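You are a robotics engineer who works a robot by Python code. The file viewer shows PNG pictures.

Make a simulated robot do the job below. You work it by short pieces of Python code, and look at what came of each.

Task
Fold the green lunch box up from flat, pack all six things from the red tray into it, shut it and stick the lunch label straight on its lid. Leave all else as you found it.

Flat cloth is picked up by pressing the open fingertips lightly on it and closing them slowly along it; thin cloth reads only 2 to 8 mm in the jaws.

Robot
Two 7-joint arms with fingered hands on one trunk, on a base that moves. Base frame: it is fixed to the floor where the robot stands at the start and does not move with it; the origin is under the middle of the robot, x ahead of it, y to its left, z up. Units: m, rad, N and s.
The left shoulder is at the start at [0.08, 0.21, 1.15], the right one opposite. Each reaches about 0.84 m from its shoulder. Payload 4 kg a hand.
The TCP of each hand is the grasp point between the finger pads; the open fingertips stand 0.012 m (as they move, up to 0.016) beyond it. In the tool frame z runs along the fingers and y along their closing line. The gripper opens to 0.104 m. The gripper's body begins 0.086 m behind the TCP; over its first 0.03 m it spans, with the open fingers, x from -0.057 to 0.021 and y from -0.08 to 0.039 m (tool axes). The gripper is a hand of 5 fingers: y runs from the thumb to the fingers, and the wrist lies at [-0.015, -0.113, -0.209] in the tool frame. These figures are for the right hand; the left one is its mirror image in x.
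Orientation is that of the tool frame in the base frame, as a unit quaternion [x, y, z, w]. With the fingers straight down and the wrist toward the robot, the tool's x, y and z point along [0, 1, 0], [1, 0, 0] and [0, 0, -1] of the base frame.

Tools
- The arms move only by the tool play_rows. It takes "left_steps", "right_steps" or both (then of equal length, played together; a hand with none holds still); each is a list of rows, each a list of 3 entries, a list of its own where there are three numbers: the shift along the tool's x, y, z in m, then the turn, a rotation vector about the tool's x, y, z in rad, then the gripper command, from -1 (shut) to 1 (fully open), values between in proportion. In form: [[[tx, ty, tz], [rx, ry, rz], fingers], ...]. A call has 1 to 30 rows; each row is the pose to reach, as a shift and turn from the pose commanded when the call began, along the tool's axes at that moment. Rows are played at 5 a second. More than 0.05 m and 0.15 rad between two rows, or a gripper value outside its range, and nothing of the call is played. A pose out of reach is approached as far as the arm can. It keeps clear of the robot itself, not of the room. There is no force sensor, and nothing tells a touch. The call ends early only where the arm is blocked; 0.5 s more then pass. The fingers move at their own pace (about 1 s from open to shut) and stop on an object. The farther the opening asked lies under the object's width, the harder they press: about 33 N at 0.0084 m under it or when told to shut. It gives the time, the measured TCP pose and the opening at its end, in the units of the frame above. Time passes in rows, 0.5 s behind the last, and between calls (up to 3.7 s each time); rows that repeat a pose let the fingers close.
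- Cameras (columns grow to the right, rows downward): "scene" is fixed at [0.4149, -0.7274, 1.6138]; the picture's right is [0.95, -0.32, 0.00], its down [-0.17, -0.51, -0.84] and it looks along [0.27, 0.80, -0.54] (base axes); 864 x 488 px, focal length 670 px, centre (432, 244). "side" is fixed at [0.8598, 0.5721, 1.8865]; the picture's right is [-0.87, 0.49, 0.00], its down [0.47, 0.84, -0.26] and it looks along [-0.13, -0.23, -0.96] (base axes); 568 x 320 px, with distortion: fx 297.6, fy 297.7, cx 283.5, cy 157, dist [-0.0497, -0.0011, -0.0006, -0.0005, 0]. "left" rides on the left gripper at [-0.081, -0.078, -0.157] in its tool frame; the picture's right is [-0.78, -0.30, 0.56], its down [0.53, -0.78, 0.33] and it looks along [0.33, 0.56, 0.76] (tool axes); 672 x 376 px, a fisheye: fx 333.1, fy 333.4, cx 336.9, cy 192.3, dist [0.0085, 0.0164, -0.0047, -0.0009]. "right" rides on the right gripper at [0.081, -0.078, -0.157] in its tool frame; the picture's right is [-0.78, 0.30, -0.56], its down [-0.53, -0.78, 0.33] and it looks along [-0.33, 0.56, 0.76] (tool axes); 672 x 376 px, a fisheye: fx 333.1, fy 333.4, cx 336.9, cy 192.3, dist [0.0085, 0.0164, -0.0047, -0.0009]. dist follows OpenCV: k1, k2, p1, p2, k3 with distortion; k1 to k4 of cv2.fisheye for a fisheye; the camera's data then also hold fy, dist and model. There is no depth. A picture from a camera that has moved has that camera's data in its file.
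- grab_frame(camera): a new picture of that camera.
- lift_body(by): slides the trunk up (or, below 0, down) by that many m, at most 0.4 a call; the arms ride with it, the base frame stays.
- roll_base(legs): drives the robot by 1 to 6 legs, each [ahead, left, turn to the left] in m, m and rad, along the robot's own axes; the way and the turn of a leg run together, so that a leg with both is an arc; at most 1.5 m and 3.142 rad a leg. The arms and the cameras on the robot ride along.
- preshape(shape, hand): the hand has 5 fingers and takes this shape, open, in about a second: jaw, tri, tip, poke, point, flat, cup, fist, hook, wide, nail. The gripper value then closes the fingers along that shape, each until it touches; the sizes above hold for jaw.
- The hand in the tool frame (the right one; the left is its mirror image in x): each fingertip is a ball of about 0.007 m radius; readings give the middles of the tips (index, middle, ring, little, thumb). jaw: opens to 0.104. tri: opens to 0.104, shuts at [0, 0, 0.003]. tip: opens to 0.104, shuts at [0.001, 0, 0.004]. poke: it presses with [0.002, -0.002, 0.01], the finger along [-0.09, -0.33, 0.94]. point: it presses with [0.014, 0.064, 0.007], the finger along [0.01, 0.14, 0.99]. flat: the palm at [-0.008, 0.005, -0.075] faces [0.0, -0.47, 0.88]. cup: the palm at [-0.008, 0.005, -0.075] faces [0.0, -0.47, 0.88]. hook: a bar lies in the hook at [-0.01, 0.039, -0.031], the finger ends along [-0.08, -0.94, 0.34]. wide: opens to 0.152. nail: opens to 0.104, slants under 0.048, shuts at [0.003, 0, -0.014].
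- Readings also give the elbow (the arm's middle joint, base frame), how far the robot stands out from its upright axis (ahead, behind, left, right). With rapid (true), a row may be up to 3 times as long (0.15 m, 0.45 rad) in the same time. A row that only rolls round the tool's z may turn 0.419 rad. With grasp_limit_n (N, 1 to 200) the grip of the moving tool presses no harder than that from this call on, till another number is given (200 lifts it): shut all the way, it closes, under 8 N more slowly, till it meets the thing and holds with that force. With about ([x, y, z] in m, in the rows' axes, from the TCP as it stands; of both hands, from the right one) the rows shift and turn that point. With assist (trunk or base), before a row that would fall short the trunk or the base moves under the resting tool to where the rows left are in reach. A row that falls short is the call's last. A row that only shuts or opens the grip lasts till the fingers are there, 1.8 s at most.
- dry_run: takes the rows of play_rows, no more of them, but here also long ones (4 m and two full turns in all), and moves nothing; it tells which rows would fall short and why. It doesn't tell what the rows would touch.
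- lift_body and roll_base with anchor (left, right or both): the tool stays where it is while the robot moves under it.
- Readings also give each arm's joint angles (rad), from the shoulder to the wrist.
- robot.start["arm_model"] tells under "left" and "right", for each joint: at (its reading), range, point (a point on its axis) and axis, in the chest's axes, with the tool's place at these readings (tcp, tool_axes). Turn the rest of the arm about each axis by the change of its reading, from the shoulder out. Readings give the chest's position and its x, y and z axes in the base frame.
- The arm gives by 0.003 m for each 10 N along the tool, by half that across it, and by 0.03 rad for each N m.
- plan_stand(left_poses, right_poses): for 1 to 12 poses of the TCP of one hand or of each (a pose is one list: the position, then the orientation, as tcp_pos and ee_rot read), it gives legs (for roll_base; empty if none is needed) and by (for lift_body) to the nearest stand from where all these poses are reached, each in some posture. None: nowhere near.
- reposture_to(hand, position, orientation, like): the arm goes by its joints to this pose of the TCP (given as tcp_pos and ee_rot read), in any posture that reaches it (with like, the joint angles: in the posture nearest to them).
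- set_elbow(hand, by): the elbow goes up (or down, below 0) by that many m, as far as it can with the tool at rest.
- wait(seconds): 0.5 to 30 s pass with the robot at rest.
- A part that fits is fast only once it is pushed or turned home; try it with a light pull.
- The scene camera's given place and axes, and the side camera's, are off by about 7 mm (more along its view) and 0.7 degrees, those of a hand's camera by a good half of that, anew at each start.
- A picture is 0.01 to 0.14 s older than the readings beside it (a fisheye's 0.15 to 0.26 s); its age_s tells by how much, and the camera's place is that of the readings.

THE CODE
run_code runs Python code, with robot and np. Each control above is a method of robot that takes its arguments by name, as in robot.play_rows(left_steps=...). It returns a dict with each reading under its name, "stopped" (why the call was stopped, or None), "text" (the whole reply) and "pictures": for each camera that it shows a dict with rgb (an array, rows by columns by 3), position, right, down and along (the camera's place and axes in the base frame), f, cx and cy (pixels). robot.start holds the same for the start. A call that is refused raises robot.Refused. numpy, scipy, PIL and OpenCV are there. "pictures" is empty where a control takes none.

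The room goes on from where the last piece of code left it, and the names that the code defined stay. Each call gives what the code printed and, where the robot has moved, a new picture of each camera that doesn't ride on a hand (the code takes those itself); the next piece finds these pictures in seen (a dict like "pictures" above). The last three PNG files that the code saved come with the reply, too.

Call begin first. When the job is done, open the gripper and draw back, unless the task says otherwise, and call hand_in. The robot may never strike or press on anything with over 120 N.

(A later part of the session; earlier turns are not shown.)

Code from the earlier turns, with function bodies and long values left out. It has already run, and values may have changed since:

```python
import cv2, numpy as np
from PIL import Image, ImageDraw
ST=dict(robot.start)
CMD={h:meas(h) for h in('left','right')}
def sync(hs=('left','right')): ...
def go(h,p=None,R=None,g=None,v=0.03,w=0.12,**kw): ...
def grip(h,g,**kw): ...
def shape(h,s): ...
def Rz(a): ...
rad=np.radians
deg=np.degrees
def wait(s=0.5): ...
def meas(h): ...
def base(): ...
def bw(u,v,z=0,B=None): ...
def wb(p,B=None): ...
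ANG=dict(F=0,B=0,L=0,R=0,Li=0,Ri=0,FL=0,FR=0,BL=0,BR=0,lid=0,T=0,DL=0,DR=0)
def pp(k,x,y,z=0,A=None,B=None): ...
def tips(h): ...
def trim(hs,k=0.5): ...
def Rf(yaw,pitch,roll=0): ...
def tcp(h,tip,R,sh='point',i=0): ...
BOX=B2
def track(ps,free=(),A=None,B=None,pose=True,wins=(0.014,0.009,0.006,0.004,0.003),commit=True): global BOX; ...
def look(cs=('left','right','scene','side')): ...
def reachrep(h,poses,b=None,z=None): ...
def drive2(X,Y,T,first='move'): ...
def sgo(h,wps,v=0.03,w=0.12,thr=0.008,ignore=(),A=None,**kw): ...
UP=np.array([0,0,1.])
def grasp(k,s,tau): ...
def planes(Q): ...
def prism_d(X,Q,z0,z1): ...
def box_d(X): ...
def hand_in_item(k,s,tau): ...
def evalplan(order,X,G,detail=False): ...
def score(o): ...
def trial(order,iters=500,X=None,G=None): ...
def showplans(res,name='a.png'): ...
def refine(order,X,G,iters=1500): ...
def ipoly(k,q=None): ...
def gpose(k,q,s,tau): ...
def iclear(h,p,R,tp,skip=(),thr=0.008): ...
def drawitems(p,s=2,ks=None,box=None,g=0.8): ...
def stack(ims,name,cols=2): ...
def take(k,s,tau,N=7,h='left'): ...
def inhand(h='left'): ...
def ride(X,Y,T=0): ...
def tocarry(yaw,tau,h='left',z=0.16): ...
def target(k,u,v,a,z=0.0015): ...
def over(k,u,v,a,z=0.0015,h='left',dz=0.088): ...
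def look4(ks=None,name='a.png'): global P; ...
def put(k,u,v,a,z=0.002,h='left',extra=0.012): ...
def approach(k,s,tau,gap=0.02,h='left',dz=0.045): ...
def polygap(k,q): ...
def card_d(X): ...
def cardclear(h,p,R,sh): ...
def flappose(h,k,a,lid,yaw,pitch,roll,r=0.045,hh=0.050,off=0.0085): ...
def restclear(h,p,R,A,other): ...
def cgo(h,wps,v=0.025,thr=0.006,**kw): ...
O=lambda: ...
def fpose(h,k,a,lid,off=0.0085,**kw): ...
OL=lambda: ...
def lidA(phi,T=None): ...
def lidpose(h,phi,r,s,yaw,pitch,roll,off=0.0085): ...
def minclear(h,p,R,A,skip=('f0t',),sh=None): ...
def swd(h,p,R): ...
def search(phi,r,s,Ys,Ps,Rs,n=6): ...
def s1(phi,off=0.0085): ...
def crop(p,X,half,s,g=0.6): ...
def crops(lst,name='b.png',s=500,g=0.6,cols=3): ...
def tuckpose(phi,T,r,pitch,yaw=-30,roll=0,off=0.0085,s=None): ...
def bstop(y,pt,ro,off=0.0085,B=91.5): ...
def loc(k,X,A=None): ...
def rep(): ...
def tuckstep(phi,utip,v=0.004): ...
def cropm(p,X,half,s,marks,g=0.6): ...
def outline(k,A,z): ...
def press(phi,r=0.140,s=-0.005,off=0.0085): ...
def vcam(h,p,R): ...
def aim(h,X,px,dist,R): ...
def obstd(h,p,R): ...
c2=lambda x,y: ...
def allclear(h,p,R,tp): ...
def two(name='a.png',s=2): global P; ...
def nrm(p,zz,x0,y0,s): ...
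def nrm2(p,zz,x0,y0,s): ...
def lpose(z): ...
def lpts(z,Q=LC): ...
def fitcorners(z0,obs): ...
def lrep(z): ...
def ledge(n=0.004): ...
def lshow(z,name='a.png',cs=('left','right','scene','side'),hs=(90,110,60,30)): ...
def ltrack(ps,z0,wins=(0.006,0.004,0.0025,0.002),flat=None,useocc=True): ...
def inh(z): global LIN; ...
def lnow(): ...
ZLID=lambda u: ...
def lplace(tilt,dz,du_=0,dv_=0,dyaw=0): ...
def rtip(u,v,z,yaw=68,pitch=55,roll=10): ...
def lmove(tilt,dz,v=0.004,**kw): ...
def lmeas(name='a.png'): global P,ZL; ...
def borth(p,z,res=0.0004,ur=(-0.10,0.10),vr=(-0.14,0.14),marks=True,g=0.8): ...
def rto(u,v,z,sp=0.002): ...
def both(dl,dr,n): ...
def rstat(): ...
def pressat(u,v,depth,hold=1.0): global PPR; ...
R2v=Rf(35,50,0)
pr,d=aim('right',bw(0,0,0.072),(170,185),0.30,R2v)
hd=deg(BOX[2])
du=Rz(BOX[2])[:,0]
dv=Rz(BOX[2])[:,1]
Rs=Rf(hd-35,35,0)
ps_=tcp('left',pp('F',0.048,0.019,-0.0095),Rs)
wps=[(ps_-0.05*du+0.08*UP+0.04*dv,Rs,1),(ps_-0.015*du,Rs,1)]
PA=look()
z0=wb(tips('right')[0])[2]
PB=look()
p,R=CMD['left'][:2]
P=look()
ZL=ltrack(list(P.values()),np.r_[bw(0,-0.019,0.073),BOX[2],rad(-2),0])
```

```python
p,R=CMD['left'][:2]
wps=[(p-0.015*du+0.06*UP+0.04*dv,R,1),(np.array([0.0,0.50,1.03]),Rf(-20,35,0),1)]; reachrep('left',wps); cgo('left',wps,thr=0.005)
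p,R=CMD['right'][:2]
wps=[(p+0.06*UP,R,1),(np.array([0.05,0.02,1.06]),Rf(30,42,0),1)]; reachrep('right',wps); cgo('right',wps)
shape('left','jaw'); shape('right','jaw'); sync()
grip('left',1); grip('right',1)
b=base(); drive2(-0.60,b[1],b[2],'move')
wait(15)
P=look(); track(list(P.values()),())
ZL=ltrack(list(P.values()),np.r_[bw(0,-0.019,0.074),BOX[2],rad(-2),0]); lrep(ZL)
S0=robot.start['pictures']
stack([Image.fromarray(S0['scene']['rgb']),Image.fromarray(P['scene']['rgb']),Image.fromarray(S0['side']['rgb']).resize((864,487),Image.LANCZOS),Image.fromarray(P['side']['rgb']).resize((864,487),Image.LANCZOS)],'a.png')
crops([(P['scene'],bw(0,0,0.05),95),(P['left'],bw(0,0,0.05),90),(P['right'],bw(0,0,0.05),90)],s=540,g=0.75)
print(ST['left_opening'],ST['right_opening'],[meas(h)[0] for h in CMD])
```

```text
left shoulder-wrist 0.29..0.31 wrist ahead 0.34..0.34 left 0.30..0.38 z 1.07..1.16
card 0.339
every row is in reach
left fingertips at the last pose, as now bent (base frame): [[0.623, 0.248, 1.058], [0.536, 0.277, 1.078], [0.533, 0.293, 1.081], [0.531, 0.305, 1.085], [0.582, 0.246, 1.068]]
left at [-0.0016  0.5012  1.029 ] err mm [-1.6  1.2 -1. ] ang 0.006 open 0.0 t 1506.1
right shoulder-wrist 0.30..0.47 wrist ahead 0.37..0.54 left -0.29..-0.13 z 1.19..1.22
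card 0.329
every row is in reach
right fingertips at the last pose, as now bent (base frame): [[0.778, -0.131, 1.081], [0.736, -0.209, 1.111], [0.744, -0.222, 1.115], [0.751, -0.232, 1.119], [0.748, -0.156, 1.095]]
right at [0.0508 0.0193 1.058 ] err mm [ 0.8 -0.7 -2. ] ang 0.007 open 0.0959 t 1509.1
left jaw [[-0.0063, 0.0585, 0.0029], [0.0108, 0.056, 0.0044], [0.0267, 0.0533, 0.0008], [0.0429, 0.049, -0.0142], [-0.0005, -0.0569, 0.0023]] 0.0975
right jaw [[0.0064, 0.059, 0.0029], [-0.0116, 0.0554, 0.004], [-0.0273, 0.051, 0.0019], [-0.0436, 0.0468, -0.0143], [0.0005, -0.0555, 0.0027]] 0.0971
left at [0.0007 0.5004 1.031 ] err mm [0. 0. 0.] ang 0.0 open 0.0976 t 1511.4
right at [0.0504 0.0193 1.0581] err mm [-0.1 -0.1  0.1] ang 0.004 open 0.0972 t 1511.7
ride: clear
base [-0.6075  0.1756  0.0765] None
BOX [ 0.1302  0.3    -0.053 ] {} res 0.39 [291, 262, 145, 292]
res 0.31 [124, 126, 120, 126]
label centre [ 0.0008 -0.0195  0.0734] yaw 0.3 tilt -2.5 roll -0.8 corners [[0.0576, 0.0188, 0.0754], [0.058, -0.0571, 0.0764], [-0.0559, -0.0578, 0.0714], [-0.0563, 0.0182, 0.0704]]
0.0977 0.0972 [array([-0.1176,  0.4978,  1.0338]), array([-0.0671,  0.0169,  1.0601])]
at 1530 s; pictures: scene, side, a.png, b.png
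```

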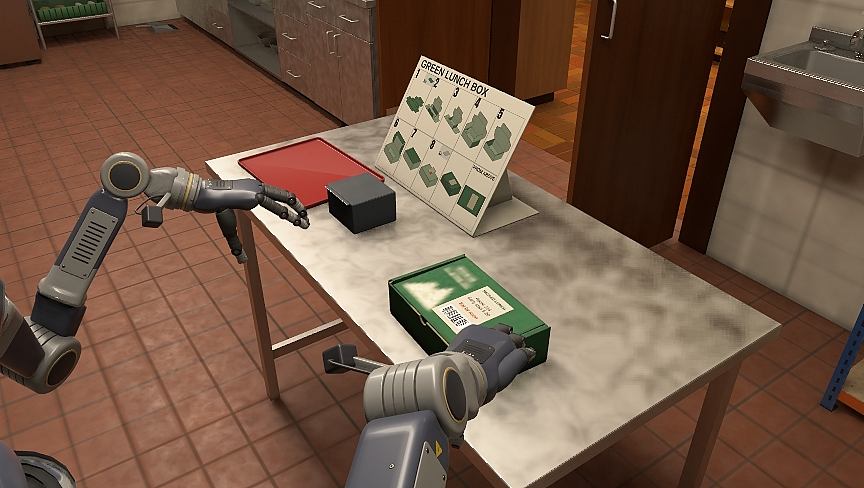

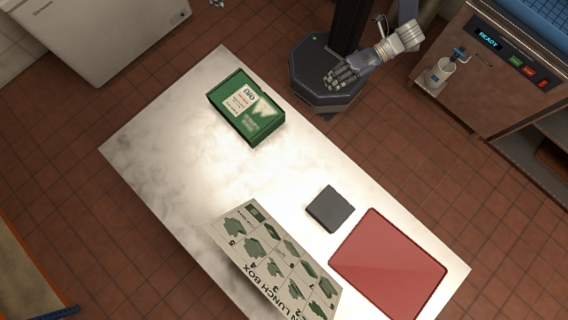

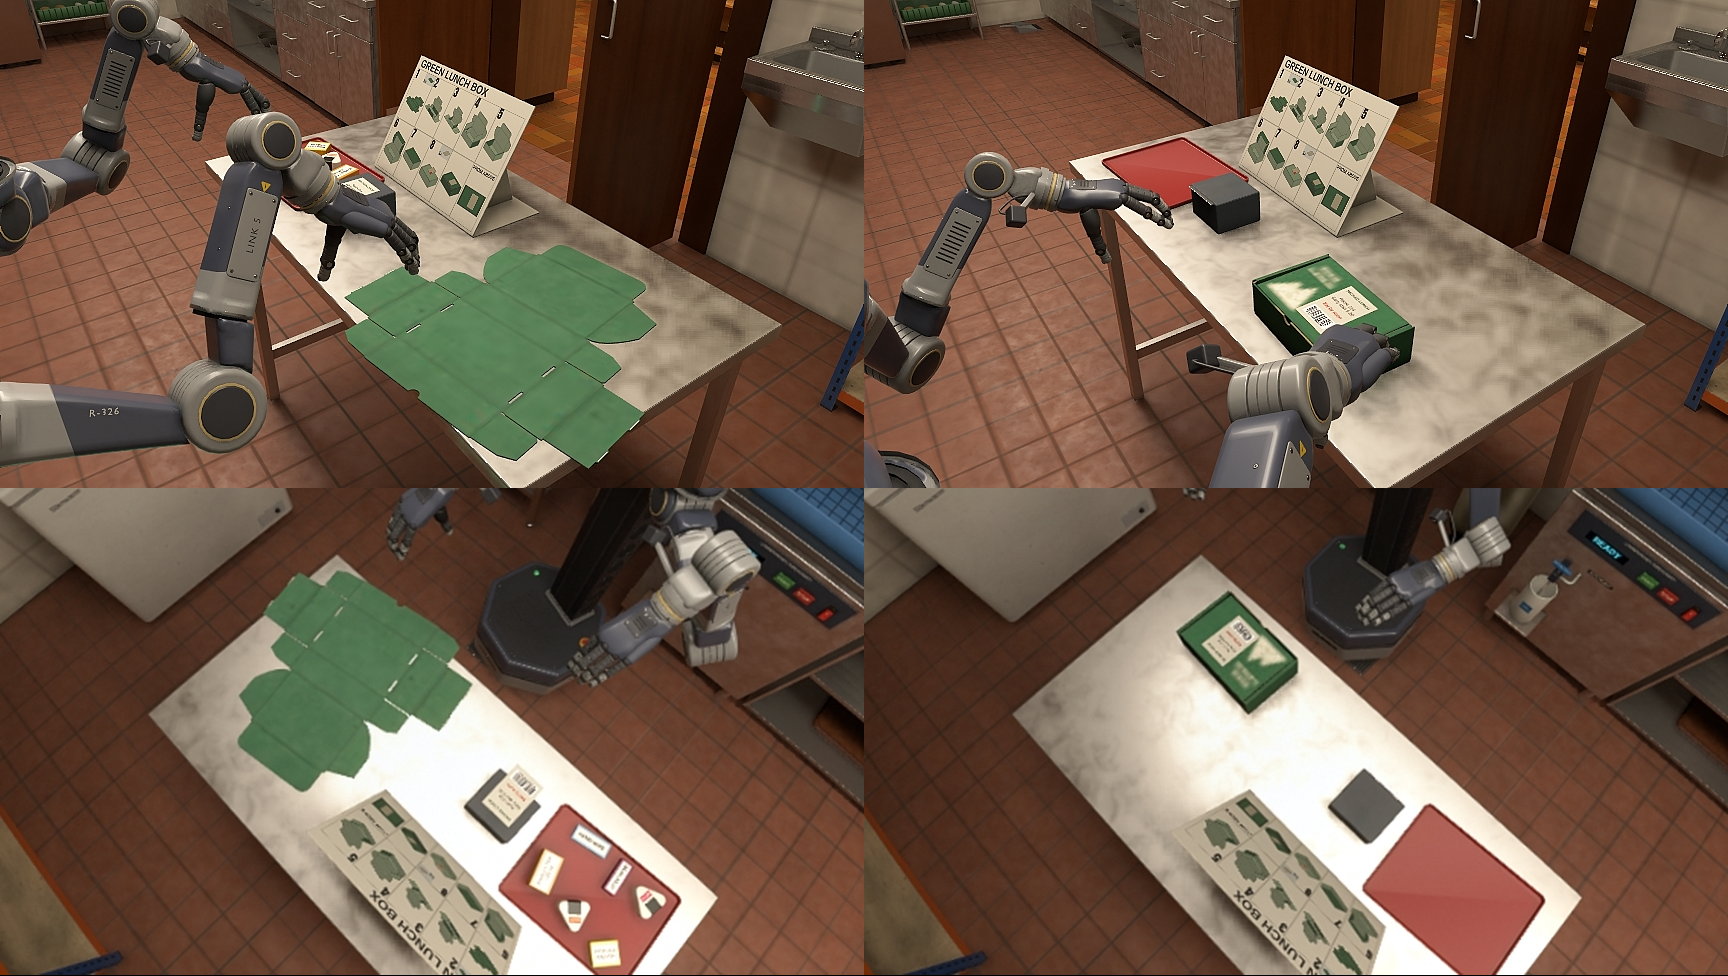

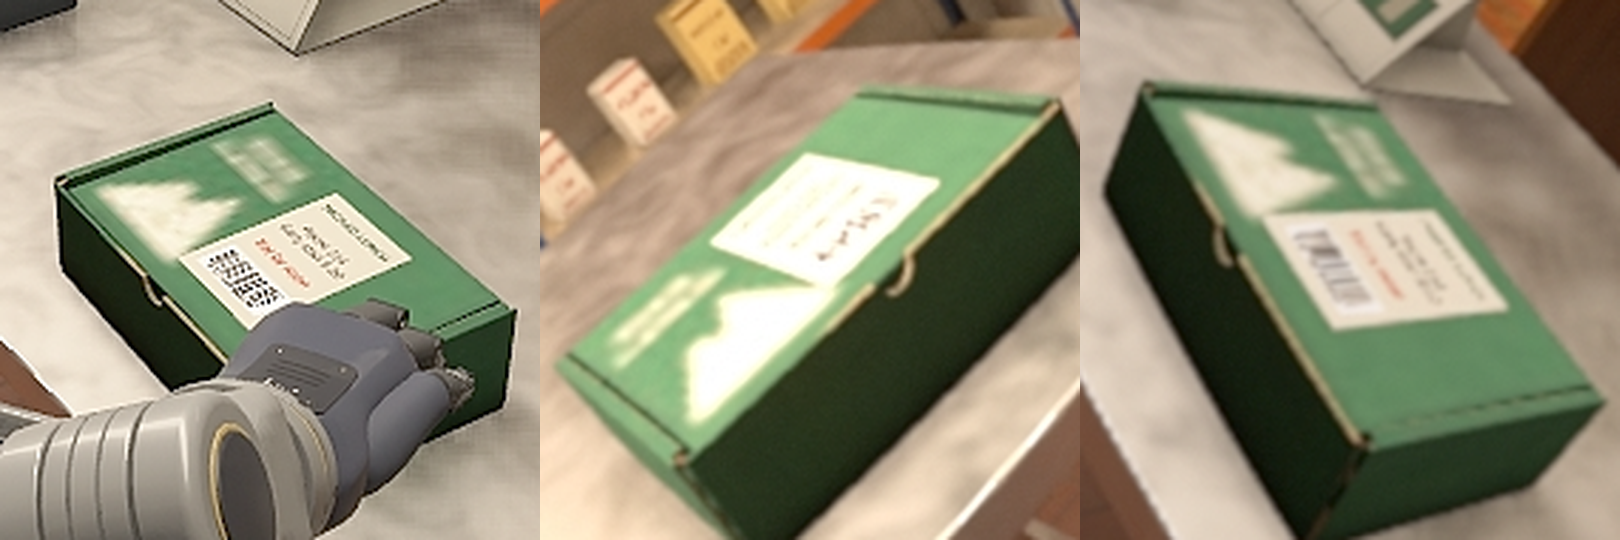

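Request:
hand_in()

```text
Handed in.
```

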